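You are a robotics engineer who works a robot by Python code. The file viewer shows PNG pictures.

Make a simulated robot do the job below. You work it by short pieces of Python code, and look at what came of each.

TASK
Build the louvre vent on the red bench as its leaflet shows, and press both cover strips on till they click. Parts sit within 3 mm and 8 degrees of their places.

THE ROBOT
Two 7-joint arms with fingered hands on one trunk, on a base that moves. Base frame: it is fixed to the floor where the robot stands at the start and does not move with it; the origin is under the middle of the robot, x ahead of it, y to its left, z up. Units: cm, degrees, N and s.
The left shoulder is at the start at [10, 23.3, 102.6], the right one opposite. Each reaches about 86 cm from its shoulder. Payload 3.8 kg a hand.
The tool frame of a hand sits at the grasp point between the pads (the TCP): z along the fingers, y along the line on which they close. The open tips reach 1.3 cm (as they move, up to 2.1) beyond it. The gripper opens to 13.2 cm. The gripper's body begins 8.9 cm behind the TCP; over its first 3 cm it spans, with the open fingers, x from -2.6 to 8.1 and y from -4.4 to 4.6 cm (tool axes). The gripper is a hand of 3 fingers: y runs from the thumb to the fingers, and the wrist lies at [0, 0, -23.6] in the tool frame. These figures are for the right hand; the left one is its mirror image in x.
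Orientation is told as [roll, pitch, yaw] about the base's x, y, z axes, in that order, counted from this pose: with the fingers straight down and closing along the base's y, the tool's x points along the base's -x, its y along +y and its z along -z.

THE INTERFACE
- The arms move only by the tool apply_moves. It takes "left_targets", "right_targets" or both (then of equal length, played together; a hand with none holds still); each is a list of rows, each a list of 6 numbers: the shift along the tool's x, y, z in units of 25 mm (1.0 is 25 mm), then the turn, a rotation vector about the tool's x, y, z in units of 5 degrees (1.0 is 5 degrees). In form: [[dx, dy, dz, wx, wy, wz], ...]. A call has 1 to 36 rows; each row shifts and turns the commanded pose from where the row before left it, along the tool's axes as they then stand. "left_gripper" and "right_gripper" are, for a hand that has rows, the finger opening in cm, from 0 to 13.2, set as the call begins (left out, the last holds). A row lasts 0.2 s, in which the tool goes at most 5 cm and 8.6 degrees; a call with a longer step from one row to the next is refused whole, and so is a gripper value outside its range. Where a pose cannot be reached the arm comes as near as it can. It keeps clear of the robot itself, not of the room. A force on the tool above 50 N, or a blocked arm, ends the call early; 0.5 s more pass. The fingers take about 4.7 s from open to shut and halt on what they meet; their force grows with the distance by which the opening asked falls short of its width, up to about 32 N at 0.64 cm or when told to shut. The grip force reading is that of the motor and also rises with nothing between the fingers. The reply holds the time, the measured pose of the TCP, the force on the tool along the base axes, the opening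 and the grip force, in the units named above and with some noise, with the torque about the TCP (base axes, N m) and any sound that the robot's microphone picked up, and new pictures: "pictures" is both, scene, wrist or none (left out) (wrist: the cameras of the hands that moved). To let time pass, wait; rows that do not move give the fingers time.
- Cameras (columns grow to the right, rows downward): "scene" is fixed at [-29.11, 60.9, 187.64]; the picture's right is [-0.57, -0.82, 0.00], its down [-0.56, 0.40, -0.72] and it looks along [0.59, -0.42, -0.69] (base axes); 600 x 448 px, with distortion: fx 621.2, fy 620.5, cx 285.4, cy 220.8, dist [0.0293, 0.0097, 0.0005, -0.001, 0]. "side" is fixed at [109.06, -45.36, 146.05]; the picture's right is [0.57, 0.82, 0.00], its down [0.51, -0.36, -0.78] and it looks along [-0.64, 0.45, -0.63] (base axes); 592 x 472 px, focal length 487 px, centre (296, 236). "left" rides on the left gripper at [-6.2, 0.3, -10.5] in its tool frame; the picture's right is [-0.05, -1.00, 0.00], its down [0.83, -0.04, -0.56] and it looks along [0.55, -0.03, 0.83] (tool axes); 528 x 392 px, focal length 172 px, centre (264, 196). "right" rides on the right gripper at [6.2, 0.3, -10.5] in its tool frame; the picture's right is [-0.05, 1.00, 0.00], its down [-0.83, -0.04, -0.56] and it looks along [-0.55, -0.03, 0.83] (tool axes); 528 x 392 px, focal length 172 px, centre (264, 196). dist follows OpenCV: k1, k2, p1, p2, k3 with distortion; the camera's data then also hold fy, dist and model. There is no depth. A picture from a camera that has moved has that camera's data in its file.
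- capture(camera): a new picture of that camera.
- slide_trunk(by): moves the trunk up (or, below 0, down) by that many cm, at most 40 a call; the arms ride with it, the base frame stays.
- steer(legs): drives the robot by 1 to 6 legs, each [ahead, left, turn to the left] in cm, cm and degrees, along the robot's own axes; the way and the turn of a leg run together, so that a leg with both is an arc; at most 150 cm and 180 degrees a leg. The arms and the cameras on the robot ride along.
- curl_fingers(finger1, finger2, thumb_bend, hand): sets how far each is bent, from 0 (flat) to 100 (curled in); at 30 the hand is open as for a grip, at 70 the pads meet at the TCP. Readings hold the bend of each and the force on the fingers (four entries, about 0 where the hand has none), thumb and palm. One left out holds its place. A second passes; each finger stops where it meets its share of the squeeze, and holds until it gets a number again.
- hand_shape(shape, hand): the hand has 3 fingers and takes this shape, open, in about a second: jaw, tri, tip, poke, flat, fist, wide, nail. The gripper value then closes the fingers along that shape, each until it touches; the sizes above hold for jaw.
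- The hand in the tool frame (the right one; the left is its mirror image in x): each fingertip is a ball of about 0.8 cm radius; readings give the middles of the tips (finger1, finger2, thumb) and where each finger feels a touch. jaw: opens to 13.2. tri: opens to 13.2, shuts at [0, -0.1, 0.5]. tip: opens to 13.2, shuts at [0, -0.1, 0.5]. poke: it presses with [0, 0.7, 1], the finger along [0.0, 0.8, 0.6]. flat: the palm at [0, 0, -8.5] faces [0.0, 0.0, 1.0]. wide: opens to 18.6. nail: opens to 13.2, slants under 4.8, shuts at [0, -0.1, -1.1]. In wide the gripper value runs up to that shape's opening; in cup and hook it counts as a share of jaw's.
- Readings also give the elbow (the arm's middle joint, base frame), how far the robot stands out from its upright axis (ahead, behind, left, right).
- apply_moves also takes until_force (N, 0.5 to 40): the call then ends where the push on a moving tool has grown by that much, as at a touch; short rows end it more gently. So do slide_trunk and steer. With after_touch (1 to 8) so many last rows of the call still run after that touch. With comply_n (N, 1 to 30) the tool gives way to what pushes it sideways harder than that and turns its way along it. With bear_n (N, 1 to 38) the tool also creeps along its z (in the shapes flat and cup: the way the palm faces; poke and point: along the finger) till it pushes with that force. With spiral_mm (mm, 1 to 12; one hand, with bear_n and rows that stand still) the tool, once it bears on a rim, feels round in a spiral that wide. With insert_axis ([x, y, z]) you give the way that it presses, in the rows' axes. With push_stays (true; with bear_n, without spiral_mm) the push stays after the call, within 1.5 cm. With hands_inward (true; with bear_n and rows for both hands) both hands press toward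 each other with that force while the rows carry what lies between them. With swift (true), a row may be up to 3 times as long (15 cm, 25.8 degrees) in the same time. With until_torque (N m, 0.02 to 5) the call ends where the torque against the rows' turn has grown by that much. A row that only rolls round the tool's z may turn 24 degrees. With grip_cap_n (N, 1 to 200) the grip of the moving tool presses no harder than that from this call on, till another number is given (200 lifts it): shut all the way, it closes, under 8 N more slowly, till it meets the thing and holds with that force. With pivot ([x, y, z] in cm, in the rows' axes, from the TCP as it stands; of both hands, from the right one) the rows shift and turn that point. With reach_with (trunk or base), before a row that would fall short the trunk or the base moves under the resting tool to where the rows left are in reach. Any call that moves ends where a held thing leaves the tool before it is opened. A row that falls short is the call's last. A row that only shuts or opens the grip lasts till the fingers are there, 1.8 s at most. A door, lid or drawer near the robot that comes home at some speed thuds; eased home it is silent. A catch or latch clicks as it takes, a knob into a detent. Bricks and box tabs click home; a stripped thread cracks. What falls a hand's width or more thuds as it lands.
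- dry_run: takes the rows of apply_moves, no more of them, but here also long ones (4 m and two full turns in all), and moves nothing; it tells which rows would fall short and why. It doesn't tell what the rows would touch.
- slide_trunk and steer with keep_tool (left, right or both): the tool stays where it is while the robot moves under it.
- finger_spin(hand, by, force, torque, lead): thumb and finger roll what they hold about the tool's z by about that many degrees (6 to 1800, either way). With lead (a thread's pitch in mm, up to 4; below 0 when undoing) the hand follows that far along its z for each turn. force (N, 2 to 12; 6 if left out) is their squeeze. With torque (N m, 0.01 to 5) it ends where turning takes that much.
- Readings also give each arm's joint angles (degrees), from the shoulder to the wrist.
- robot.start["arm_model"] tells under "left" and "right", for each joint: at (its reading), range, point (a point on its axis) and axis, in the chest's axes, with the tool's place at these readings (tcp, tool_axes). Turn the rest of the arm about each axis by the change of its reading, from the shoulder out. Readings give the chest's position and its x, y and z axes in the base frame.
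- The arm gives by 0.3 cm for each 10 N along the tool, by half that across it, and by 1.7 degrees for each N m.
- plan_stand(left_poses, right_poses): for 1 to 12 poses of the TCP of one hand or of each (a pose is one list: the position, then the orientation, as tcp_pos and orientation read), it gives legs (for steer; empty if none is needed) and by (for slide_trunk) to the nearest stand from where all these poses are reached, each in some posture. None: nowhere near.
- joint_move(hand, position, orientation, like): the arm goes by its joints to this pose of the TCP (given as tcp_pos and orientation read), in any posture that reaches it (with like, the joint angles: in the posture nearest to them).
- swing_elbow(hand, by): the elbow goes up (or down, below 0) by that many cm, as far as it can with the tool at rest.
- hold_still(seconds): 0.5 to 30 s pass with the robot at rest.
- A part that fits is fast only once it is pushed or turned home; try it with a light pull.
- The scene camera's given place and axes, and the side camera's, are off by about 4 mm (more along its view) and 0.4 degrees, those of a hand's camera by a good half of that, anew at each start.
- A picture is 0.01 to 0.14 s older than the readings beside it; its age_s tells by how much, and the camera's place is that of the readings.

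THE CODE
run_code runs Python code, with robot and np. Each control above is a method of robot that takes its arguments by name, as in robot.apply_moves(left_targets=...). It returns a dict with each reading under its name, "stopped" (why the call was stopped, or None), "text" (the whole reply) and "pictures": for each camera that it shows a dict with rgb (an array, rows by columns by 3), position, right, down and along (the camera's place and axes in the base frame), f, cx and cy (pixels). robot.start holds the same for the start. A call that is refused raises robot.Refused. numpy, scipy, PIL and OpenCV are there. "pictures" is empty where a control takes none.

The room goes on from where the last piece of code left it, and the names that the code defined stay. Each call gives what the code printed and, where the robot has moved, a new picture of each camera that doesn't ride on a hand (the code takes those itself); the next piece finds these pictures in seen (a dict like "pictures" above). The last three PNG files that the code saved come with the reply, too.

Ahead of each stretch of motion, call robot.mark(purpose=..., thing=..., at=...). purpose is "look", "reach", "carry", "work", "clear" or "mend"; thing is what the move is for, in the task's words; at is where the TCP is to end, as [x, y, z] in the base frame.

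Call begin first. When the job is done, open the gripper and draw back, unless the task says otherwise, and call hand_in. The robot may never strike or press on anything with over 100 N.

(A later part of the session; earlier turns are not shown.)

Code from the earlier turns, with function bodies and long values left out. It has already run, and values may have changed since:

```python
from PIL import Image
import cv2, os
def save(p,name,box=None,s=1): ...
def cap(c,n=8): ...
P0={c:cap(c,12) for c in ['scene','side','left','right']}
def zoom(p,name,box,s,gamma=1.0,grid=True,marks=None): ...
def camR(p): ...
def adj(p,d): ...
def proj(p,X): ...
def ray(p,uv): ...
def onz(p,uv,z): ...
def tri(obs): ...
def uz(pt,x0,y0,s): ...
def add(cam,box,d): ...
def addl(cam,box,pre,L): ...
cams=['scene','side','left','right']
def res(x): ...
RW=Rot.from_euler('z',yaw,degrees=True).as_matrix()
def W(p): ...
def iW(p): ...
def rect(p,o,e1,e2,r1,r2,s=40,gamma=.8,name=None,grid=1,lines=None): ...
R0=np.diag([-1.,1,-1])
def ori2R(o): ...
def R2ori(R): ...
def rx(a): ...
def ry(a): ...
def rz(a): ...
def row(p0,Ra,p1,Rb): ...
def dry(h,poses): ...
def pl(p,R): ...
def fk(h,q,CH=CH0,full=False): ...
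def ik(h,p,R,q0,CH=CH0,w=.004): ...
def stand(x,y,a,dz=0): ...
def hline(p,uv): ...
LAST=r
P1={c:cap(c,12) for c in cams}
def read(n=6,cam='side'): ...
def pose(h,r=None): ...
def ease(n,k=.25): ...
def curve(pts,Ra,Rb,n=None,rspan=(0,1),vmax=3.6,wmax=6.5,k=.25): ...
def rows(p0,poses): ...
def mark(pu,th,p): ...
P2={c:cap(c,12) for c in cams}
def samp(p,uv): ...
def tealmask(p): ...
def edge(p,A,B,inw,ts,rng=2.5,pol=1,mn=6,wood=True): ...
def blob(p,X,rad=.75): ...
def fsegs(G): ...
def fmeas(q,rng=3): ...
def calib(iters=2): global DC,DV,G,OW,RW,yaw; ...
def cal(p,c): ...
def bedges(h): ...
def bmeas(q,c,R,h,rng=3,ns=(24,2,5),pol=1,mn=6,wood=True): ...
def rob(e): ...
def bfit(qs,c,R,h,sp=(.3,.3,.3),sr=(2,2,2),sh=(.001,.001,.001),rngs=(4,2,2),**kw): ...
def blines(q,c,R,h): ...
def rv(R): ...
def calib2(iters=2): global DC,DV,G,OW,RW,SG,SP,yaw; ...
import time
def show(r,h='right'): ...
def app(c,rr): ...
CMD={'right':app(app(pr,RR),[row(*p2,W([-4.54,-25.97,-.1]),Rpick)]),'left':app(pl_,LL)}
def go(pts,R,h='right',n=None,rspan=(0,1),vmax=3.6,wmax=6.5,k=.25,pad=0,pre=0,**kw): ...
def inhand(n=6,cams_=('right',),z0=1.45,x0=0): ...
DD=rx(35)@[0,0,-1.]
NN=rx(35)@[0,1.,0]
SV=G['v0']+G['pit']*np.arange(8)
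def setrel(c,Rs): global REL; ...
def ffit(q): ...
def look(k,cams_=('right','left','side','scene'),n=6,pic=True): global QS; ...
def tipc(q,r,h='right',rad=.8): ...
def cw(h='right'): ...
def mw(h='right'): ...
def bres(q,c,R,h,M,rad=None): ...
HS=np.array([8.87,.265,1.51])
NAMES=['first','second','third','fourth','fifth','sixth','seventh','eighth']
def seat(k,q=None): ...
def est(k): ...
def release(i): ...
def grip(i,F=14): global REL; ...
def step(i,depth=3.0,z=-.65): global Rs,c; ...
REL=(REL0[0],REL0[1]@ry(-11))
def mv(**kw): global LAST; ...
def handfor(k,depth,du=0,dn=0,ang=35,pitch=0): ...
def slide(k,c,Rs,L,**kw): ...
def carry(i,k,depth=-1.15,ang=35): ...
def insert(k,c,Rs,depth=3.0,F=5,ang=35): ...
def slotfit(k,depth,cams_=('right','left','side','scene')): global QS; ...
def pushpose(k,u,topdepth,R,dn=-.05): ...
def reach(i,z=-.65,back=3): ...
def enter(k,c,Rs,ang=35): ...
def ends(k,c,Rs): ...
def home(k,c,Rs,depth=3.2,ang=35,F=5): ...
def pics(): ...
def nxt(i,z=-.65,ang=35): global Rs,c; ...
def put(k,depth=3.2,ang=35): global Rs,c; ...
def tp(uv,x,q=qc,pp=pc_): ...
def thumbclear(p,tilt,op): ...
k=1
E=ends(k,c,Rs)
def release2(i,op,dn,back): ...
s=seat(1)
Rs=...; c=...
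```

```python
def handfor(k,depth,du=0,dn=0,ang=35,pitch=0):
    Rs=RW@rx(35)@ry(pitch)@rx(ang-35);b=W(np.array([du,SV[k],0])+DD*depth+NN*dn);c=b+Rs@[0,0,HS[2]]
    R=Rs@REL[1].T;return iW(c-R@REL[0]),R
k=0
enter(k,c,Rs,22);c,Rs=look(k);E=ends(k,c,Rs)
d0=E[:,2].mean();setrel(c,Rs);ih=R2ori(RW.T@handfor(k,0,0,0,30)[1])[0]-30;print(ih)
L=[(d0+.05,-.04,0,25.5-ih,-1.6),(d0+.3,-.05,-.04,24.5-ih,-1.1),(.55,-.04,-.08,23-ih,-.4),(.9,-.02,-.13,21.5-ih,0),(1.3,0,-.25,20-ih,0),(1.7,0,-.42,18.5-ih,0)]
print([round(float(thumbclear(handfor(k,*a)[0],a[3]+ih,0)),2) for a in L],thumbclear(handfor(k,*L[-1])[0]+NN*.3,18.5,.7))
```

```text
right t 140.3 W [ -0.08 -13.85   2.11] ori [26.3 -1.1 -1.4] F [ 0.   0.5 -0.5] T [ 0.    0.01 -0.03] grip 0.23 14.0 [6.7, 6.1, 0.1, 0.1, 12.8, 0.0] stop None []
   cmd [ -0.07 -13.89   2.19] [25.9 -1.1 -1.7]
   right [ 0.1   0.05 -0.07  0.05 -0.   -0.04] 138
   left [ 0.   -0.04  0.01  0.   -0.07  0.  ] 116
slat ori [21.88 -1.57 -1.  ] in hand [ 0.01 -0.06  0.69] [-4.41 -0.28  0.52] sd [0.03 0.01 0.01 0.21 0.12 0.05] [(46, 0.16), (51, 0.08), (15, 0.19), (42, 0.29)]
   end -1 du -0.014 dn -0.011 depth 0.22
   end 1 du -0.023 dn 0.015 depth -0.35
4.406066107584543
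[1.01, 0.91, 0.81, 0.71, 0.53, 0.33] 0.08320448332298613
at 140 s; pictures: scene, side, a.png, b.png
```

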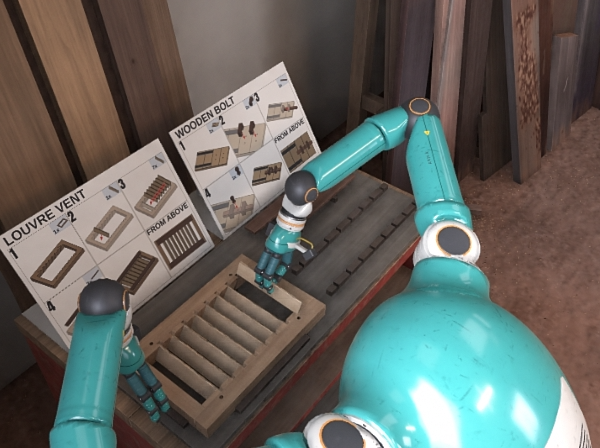

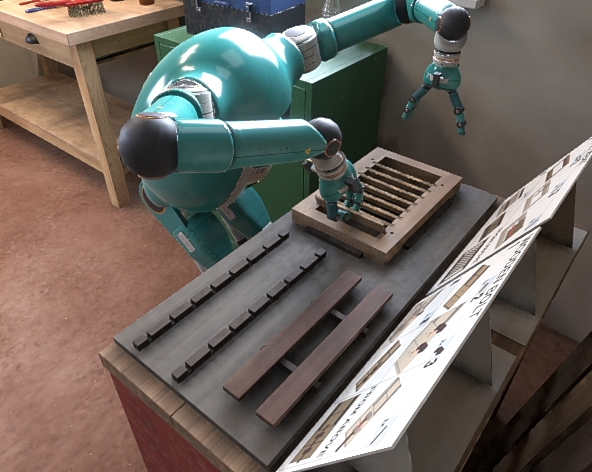

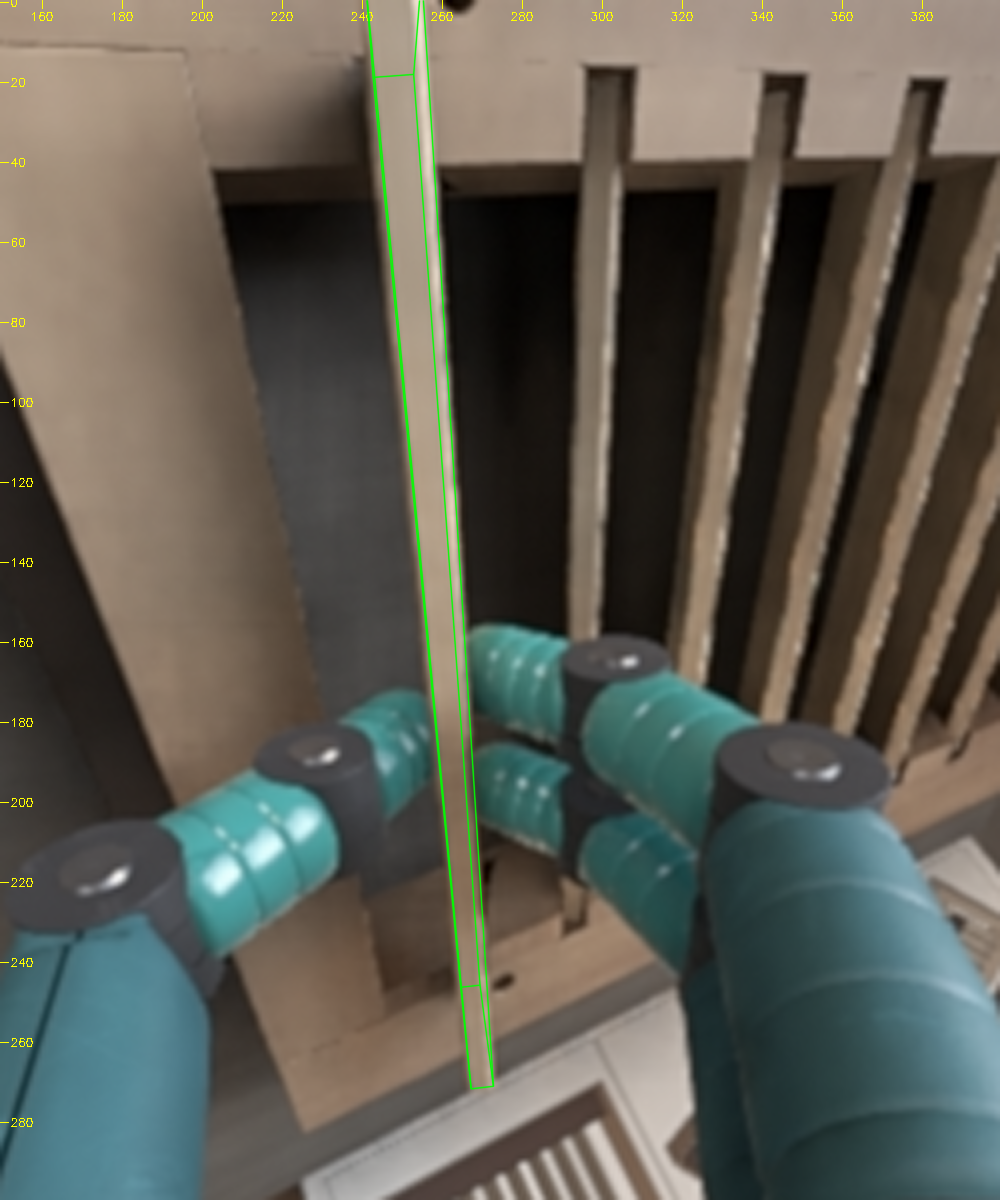

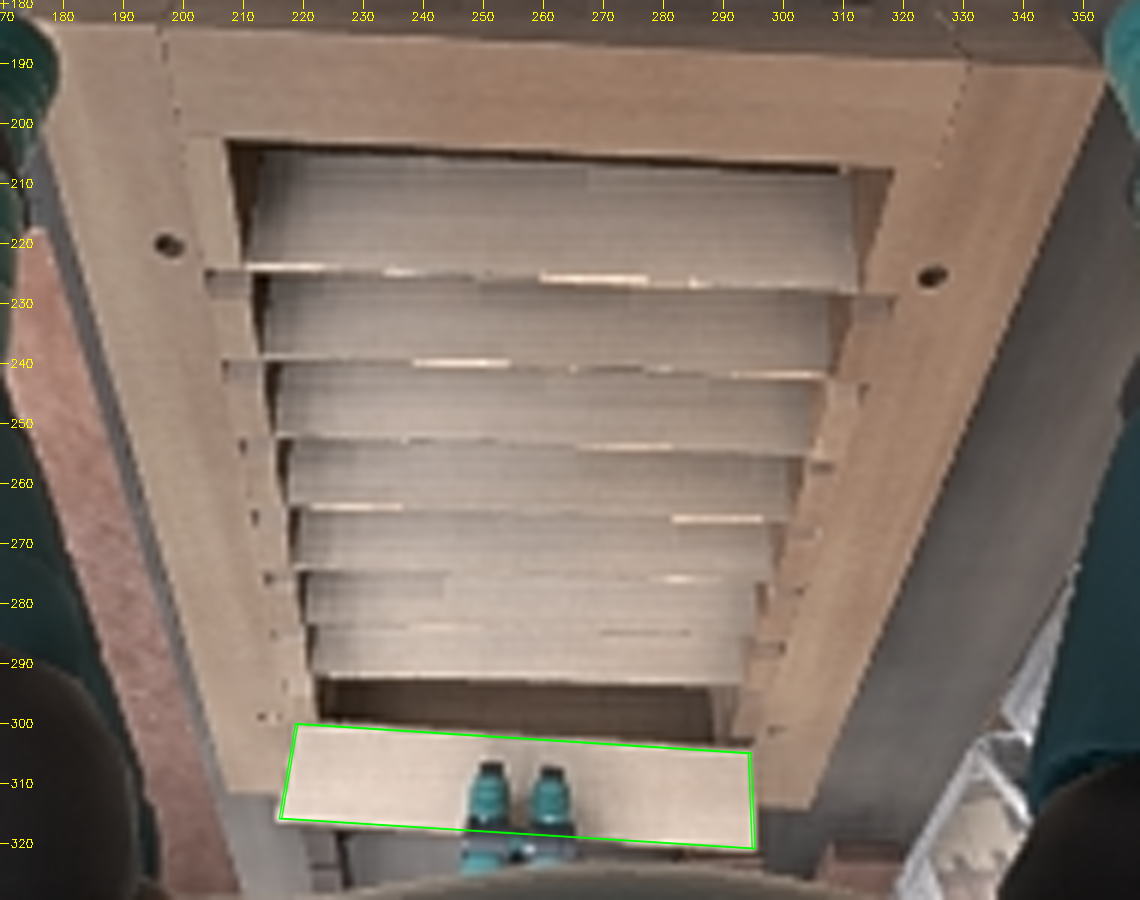

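```python
r=slide(0,c,Rs,L,until_force=6);est(0)
REL=(REL[0],REL[1]@rx(7));c,Rs=look(0)
zoom(QS[2],'c.png',(280,165,420,275),7,.8)
```

```text
right t 141.9 W [ -0.08 -13.25   1.59] ori [20.4  0.4 -0.9] F [ 0.8 -1.2  0. ] T [-0.02 -0.    0.03] grip 0.23 13.6 [6.4, 5.9, 0.1, 0.1, 13.5, 0.0] stop stopped in row 6 (right hand): the force on the tool changed by as much as was asked; the commanded pose now lies on the row's line, as far along as the tool got ["stopped in row 6 (right hand): the force on the tool changed by as much as was asked; the commanded pose now lies on the row's line, as far along as the tool got"]
   cmd [  0.02 -13.29   1.57] [19.6  0.5 -0.8]
   kin end -1 du -0.086 dn 0.029 depth 0.68
   kin end 1 du -0.087 dn -0.081 depth 0.60
   right [ 0.01 -0.07 -0.06  0.04  0.04 -0.03] 151
   left [-0.02 -0.02  0.01  0.03 -0.05  0.02] 124
slat ori [19.4  -0.   -0.02] in hand [ 0.04 -0.04  0.83] [-1.01 -0.09  0.93] sd [0.03 0.01 0.01 0.2  0.13 0.05] [(49, 0.2), (48, 0.14), (15, 0.42), (40, 0.4)]
   end -1 du -0.125 dn 0.045 depth 0.81
   end 1 du -0.125 dn 0.041 depth 0.80
at 142 s; pictures: scene, side, a.png, b.png, c.png
```

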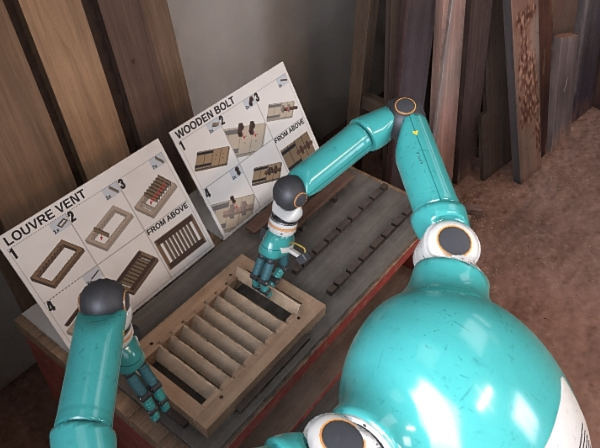

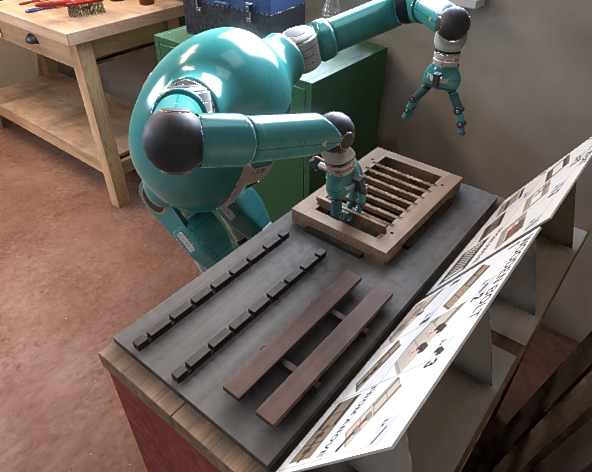

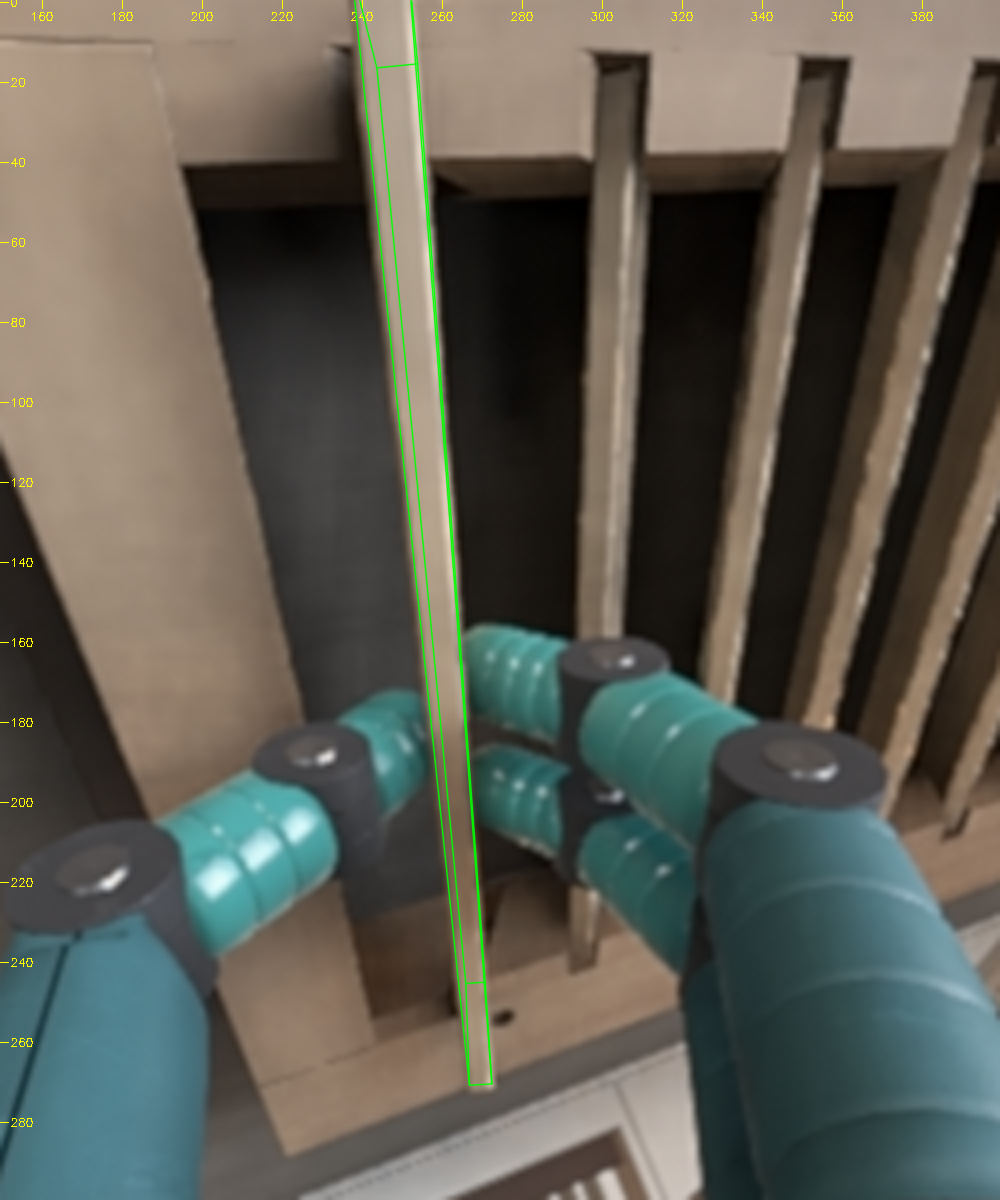

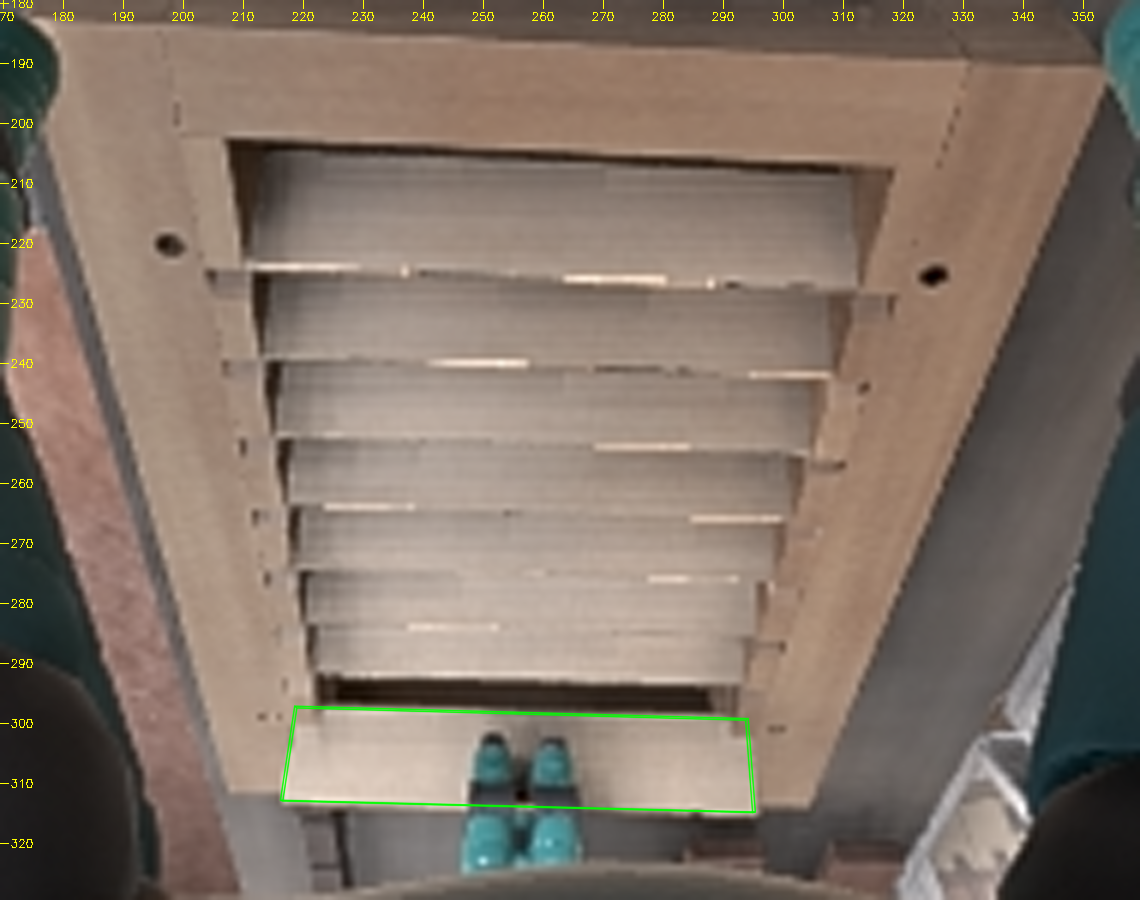

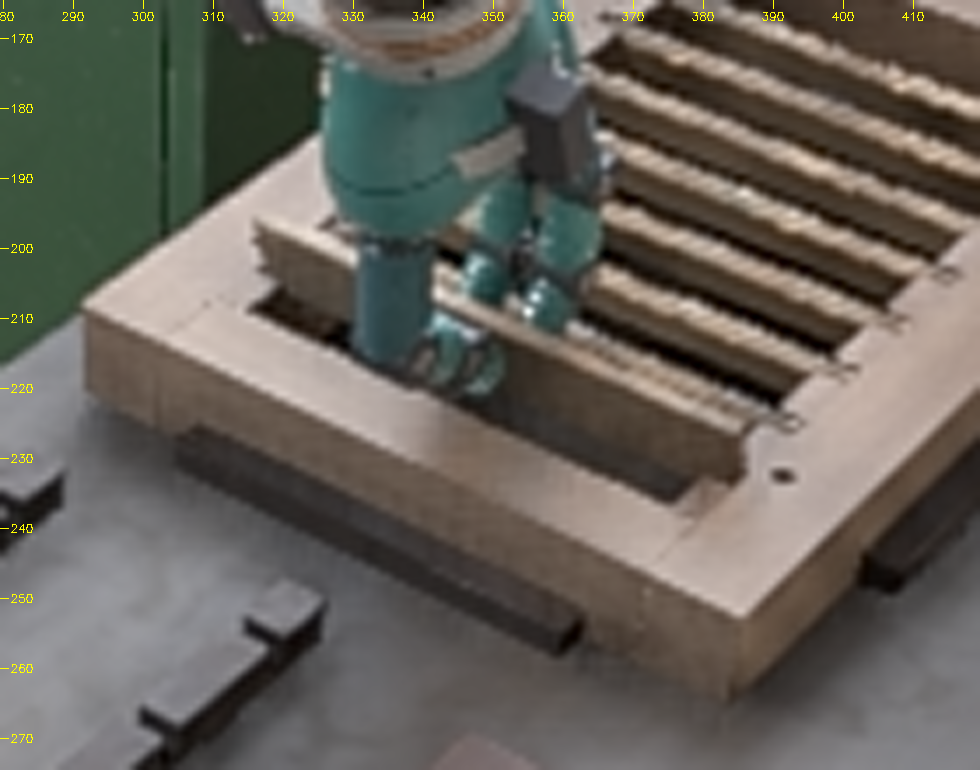

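```python
setrel(c,Rs);ih=R2ori(RW.T@handfor(0,0,0,0,30)[1])[0]-30
L=[(.82,-.06,0,23,0),(.9,-.03,-.02,26,0),(1.05,-.03,-.04,27.5,0),(1.25,-.03,-.05,28,0)]
print(ih,[round(float(thumbclear(handfor(0,*a)[0],a[3]+ih,0)),2) for a in L],thumbclear(handfor(0,*L[-1])[0]+NN*.5,28+ih,.8))
r=slide(0,c,Rs,L,until_force=5);est(0)
c,Rs=look(0);print(thumbclear(mw(),R2ori(RW.T@pose('right')[1])[0],0))
```

```text
1.0029579620650502 [0.72, 0.52, 0.35, 0.22] 0.048797593208697365
right t 143.1 W [  0.09 -13.38   0.99] ori [28.5  0.5 -0.8] F [ 0.2 -1.3  1.8] T [ 0.   -0.02 -0.01] grip 0.23 14.0 [6.8, 6.0, 0.1, 0.0, 15.0, 0.1] stop None []
   cmd [  0.12 -13.43   1.02] [28.2  0.6 -0.7]
   kin end -1 du 0.047 dn -0.082 depth 1.30
   kin end 1 du 0.047 dn -0.074 depth 1.30
   right [ 0.03 -0.1  -0.05  0.02 -0.07 -0.06] 146
   left [-0.02 -0.07  0.02 -0.07 -0.05  0.03] 124
slat ori [27.71 -0.11 -0.03] in hand [ 0.08 -0.02  0.72] [-0.79 -0.2   0.93] sd [0.03 0.01 0.01 0.2  0.14 0.05] [(49, 0.18), (47, 0.14), (9, 0.07), (40, 0.37)]
   end -1 du 0.016 dn -0.046 depth 1.21
   end 1 du 0.016 dn -0.034 depth 1.18
0.19966516602272155
at 143 s; pictures: scene, side, a.png, b.png
```

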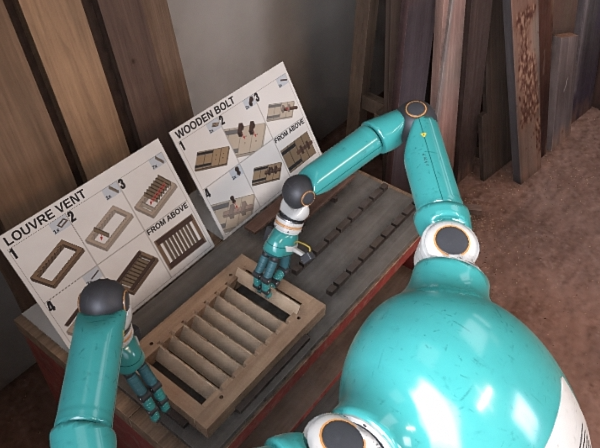

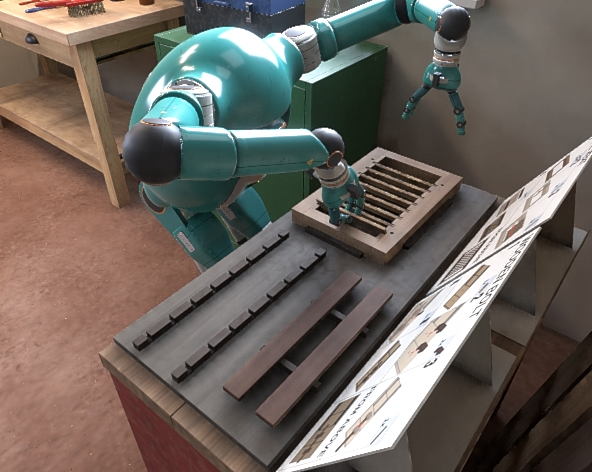

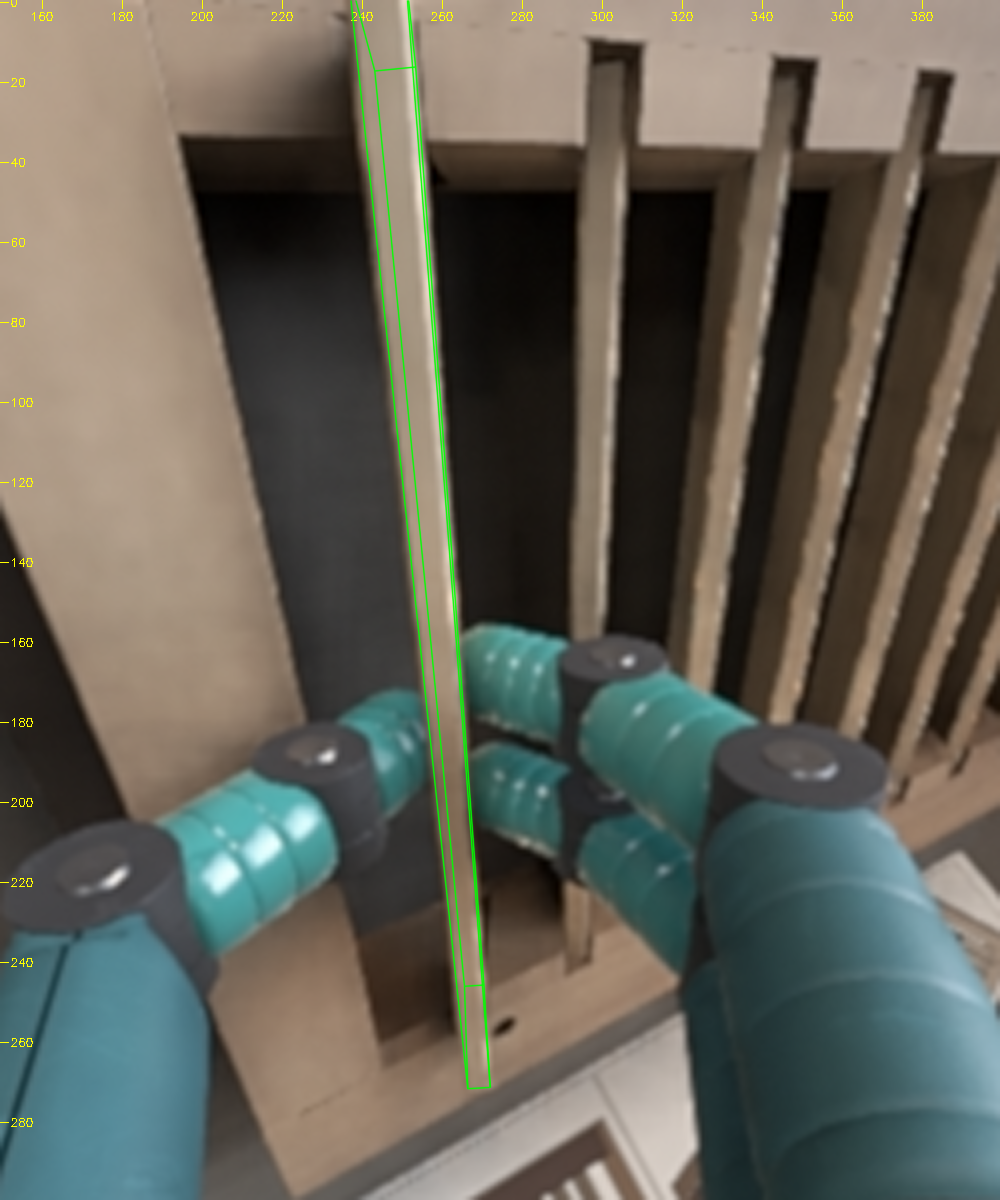

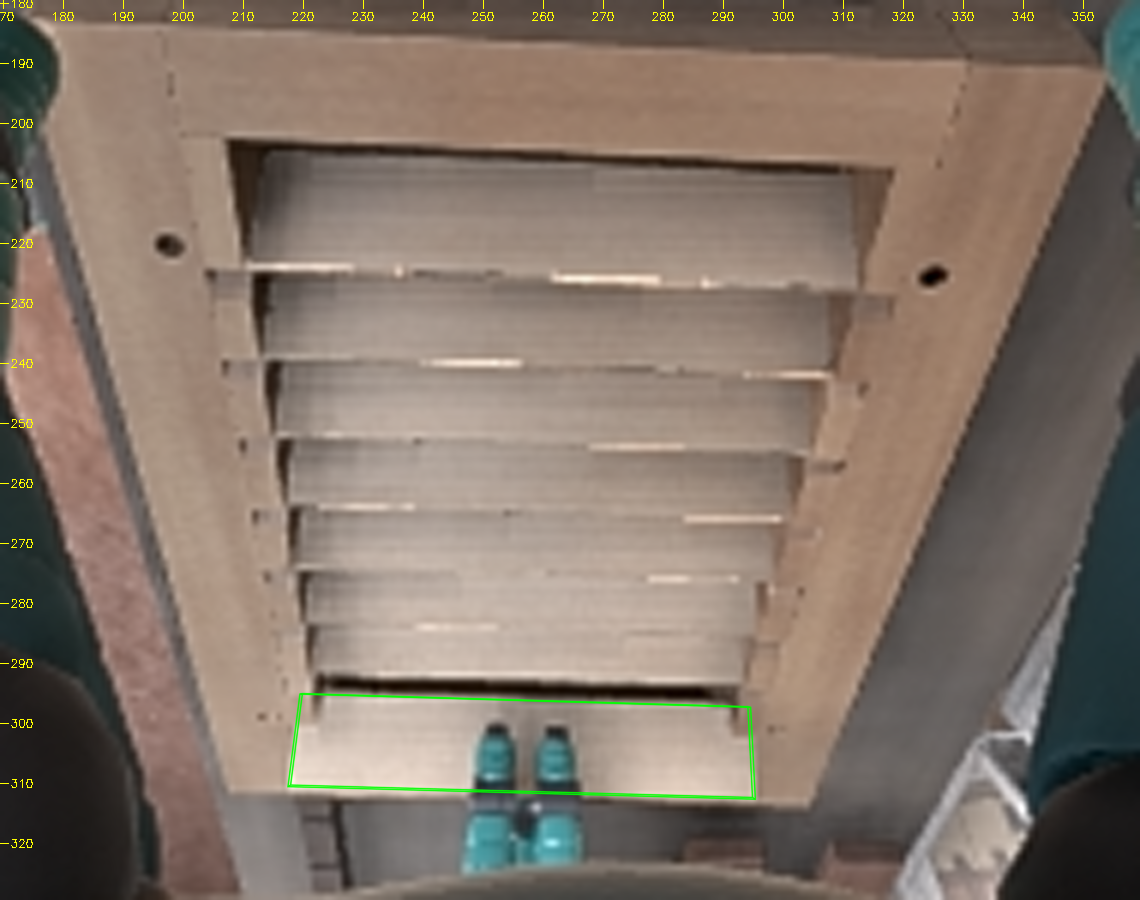

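```python
p=cw();R=CMD['right'][1]
mark('clear','eighth slat',p+[0,-1,3])
ps=[(W(p+NN*.35*f-DD*.1*f),RW@rx(-6*f)@RW.T@R) for f in(.15,.6,1,1)]
r=mv(right_targets=rows(CMD['right'],ps),right_gripper=1.7)
print(seat(0));pics();zoom(cap('side',6),'c.png',(280,165,420,275),7,.8)
```

```text
right t 144.2 W [ -0.07 -12.93   1.29] ori [22.5  0.5 -0.9] F [-0.2  1.4  0.4] T [-0.03  0.03  0.03] grip 2.05 0.1 [0.0, 0.0, 0.1, 0.0, 1.8, 0.0] stop None []
   cmd [  0.12 -13.2    1.3 ] [22.2  0.5 -0.8]
[None, None]
at 144 s; pictures: scene, side, a.png, b.png, c.png
```

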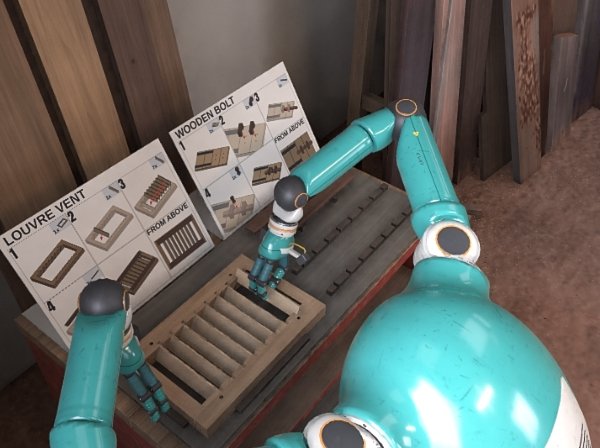

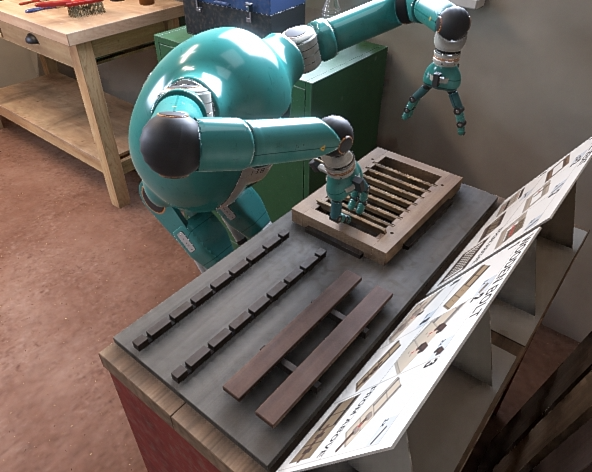

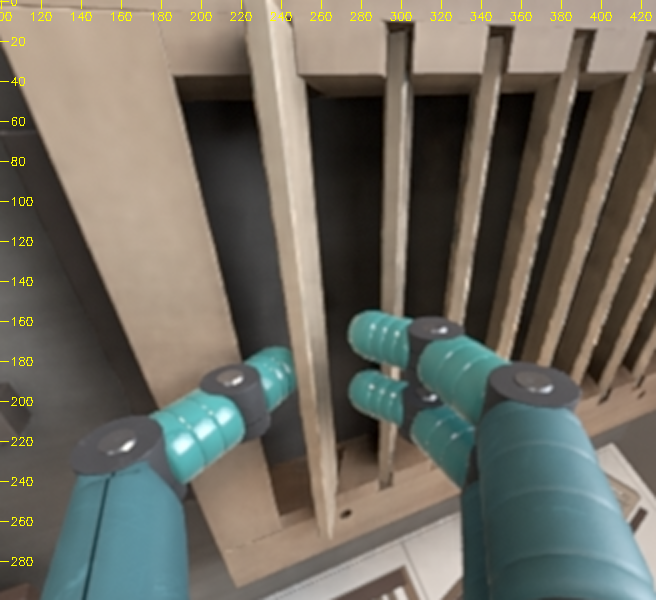

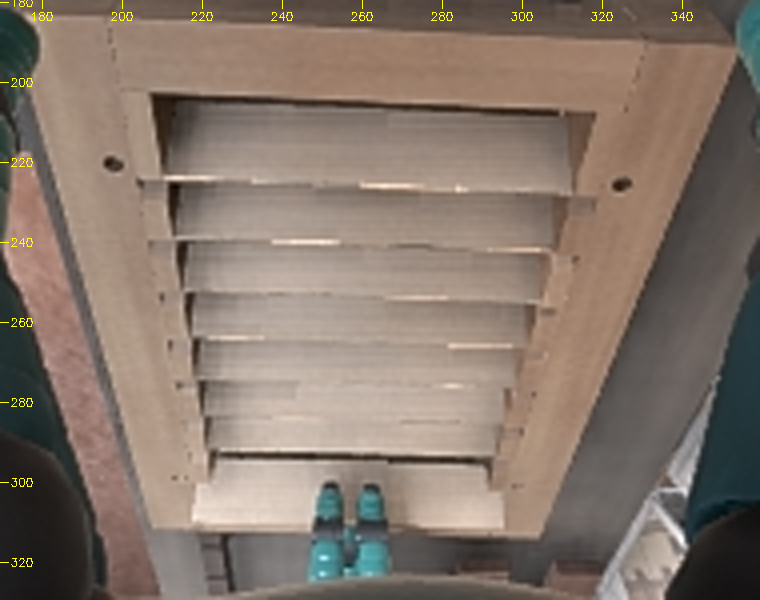

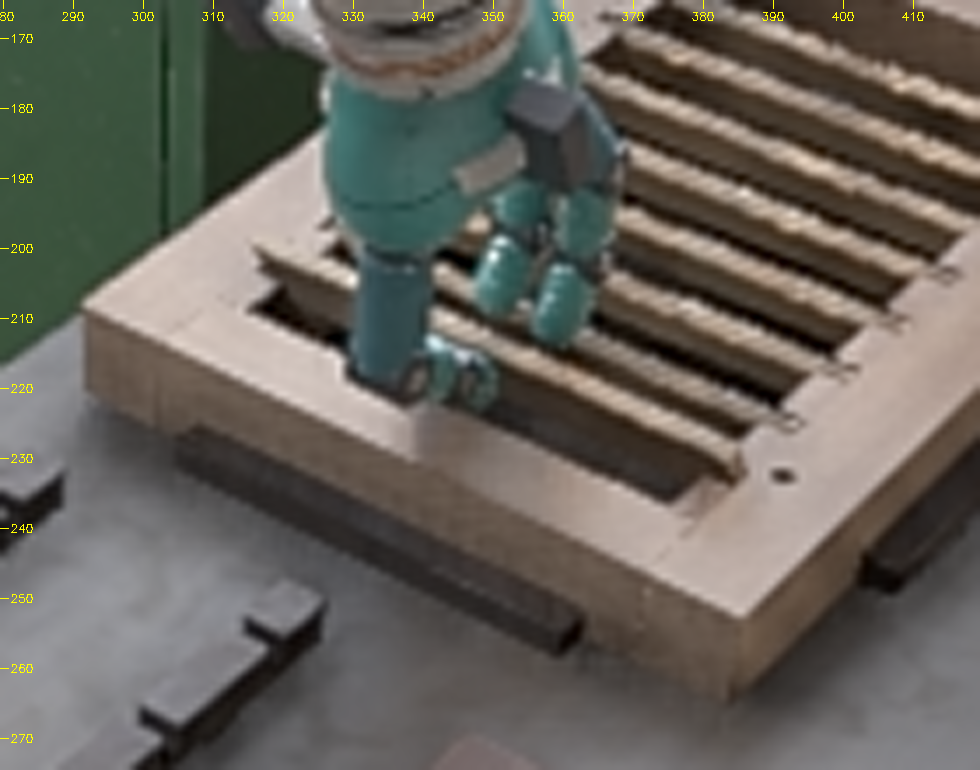

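```python
time.sleep(1)
c,Rs=slotfit(0,1.6);print(LAST['right_fingertips'],[l for l in LAST['text'].split('\n') if 'touch' in l])
zoom(QS[0],'a.png',(150,0,400,300),4,.9,marks=blines(QS[0],c,Rs,HS))
```

```text
slat ori [30.46  0.13  0.05] [(52, 0.09), (34, 0.15), (12, 0.32), (37, 0.34)]
   end -1 du -0.007 dn -0.013 depth 1.37
   end 1 du -0.007 dn -0.025 depth 1.41
[[1.16, 1.53, 0.51], [-1.22, 1.55, 0.54], [0.09, -1.91, 0.28]] ['right_touch: [-, -, [-0.01, -2.77, 0.24]]']
at 144 s; pictures: b.png, a.png
```

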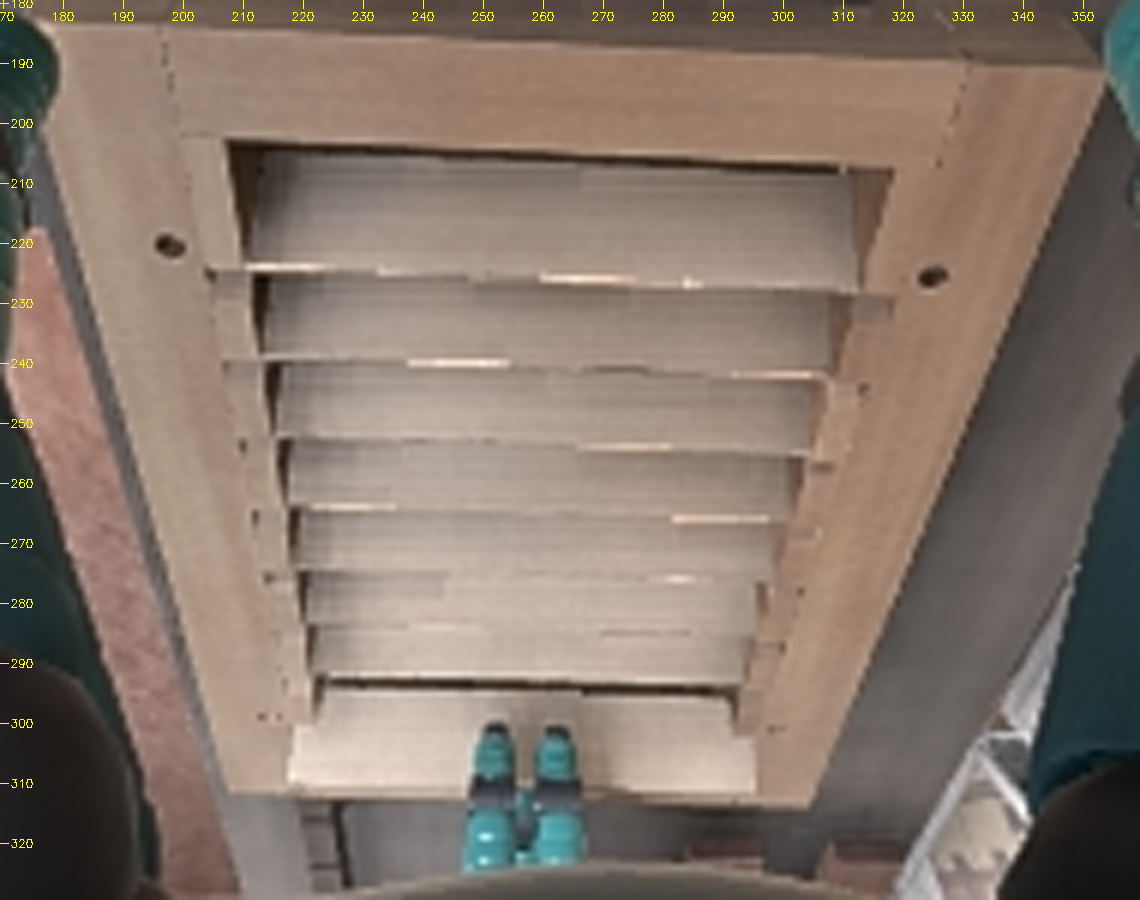

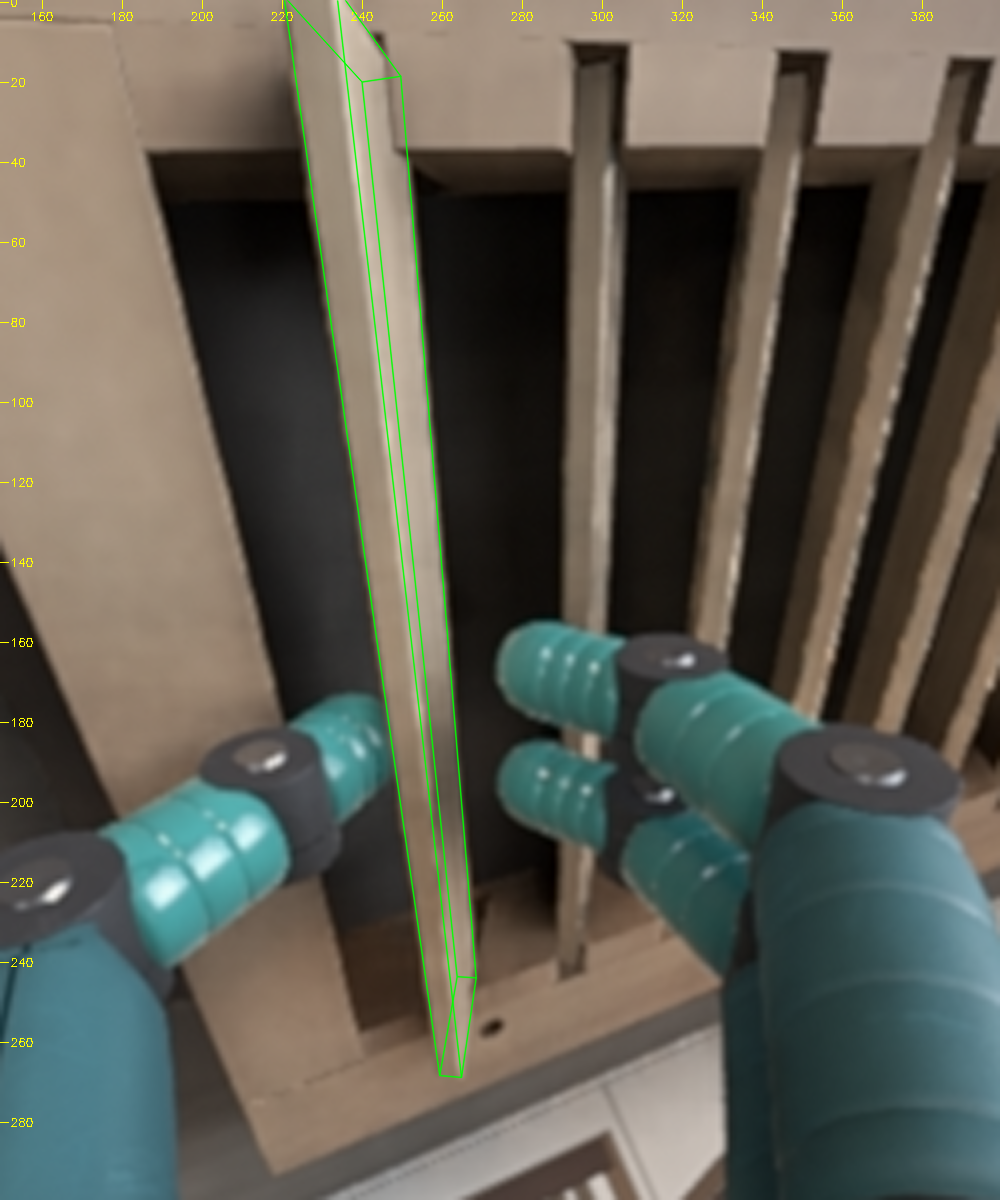

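```python
tb=np.array([0,-1.66,.3]);b0=cw()+RW.T@CMD['right'][1]@tb;ps=[]
for tilt,dv,dz in[(18,-.03,.03),(12,-.13,.1),(8,-.3,.28),(7,-.6,.65),(7,-1.1,1.3),(7,-1.6,2.2),(7,-1.8,2.8)]:
    R=RW@rx(tilt)@R0;p=b0+[0,dv,dz]-RW.T@R@tb;ps.append((W(p),R));print(round(thumbclear(p+[0,.15,0],tilt,1),2),end=' ')
print(thumbclear(mw(),22.5,1))
mark('clear','eighth slat',p)
r=mv(right_targets=rows(CMD['right'],ps))
print(seat(0));pics();zoom(cap('side',6),'c.png',(280,165,420,275),7,.8)
```

```text
0.08 0.12 0.13 0.23 0.78 1.68 2.28 0.07604764169253886
right t 146.1 W [  0.09 -14.68   3.67] ori [7.4 0.1 0.1] F [-0.3  0.2  0.2] T [-0.02  0.05  0.  ] grip 1.78 0.0 [0.0, 0.1, 0.1, 0.0, 0.0, 0.1] stop None []
   cmd [  0.09 -14.82   3.69] [7. 0. 0.]
[0.45, 0.45]
at 146 s; pictures: scene, side, a.png, b.png, c.png
```

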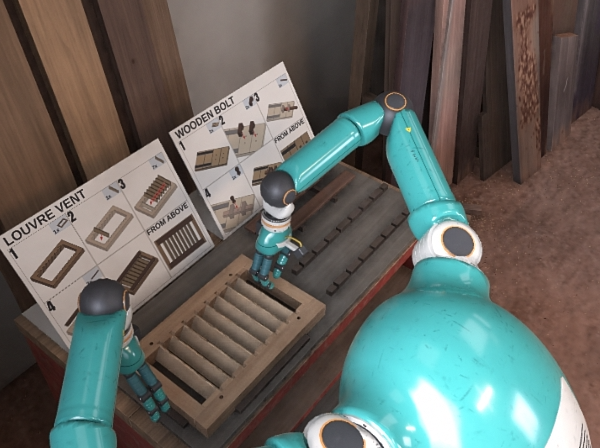

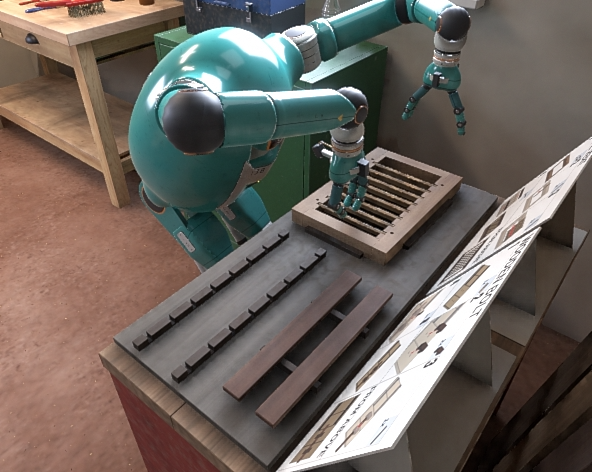

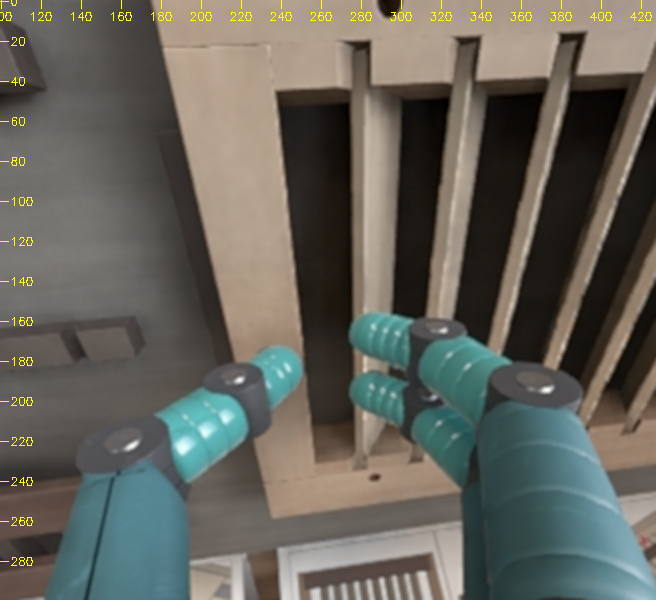

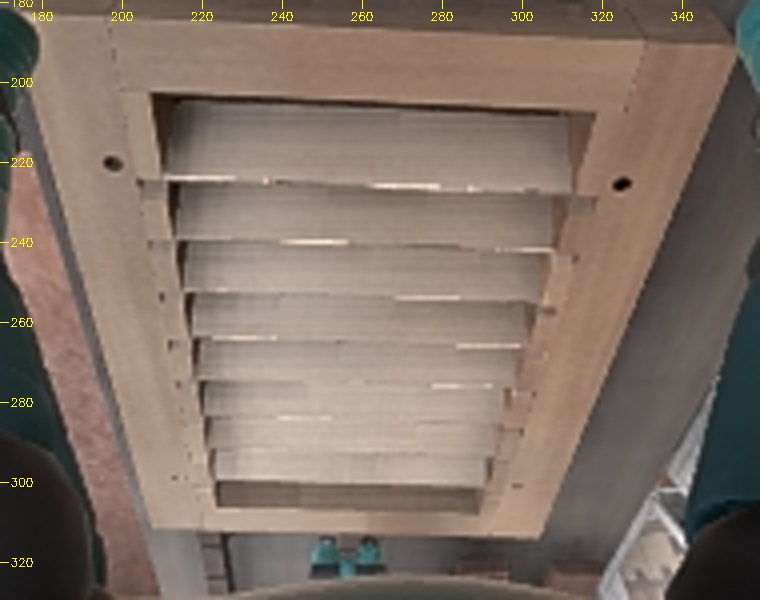

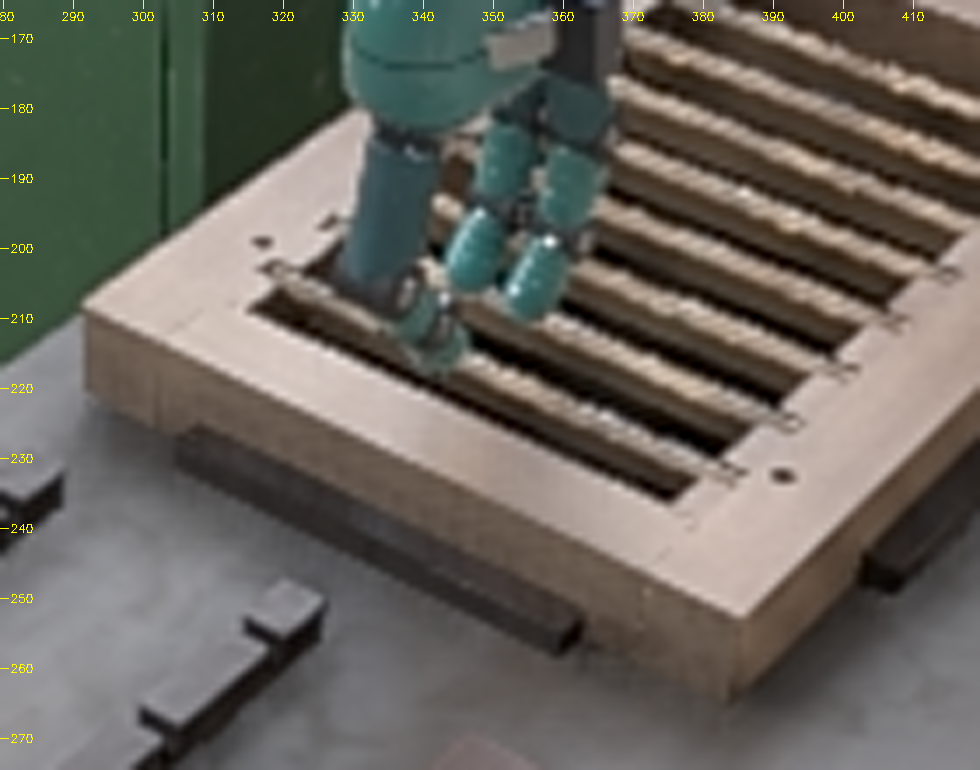

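```python
ql=ffit(cal(cap('left',6),'left'))[0];print([seat(k,ql) for k in range(8)])
P3={c:cap(c,10) for c in cams}
def red(q):
    q=dict(q);tealmask(q);im=q['rgbf'];g=np.clip(40+4*(im[...,0]-.5*im[...,1]-.5*im[...,2]),0,255);q['rgbf']=np.dstack([g,g,g]);return q
HT=np.array([17,1.7,.4]);RT=RW@rz(90)
qs=[red(cal(p,c)) for c,p in[('side',P3['side']),('scene',P3['scene']),('left',P0['left']),('left',P1['left']),('right',P2['right']),('right',P0['right'])]]
TS=[]
for u in(9.9,16.7):
    c,R,h,sd,inf=bfit(qs,W([u,-43.5,-1.5]),RT,HT,sr=(.3,.3,1),sh=(.3,.2,.2),ns=(30,6,1),wood=False,mn=4)
    TS.append((c,R,h));print(iW(c).round(2),rv(RT.T@R).round(2),(2*h).round(2),sd.round(2),inf)
q=cal(P3['side'],'side');zoom(q,'a.png',(210,255,405,440),6,.7,marks=blines(q,*TS[0]))
src=np.float32([uz(p,90,130,7) for p in[(449,781),(714,586),(815,776),(565,981)]]);dst=np.float32([(50,50),(50+37*20,50),(50+37*20,50+24.4*20),(50,50+24.4*20)])
im=cv2.warpPerspective(P3['scene']['rgbf'],cv2.getPerspectiveTransform(src,dst),(840,590),flags=cv2.INTER_CUBIC)
im=np.ascontiguousarray(np.clip(im*1.8,0,255).astype(np.uint8))
cv2.rectangle(im,(int(50+1.5*20),int(50+.7*20)),(int(50+35.5*20),int(50+4.1*20)),(0,255,0),1)
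Image.fromarray(im).save('b.png')
zoom(P3['left'],'c.png',(400,165,500,265),9,1)
```

```text
[[0.45, 0.45], [None, 0.62], [0.52, 0.61], [0.47, 0.34], [0.4, 0.4], [0.5, 0.51], [0.56, 0.48], [0.49, 0.52]]
[ 10.07 -43.47  -1.35] [ 0.05 -0.03 -0.05] [33.68  3.44  0.83] [0.01 0.01 0.01 0.26 0.04 0.04 0.02 0.01 0.01] [(74, 0.1), (55, 0.29), (27, 0.23), (17, 0.16), (56, 0.18), (74, 0.14)]
[ 16.84 -43.5   -1.42] [ 0.32 -0.02 -0.06] [33.79  3.64  0.56] [0.02 0.01 0.01 0.29 0.05 0.05 0.02 0.02 0.02] [(74, 0.17), (19, 0.44), (0, 0), (0, 0), (51, 0.2), (71, 0.55)]
at 146 s; pictures: a.png, b.png, c.png
```

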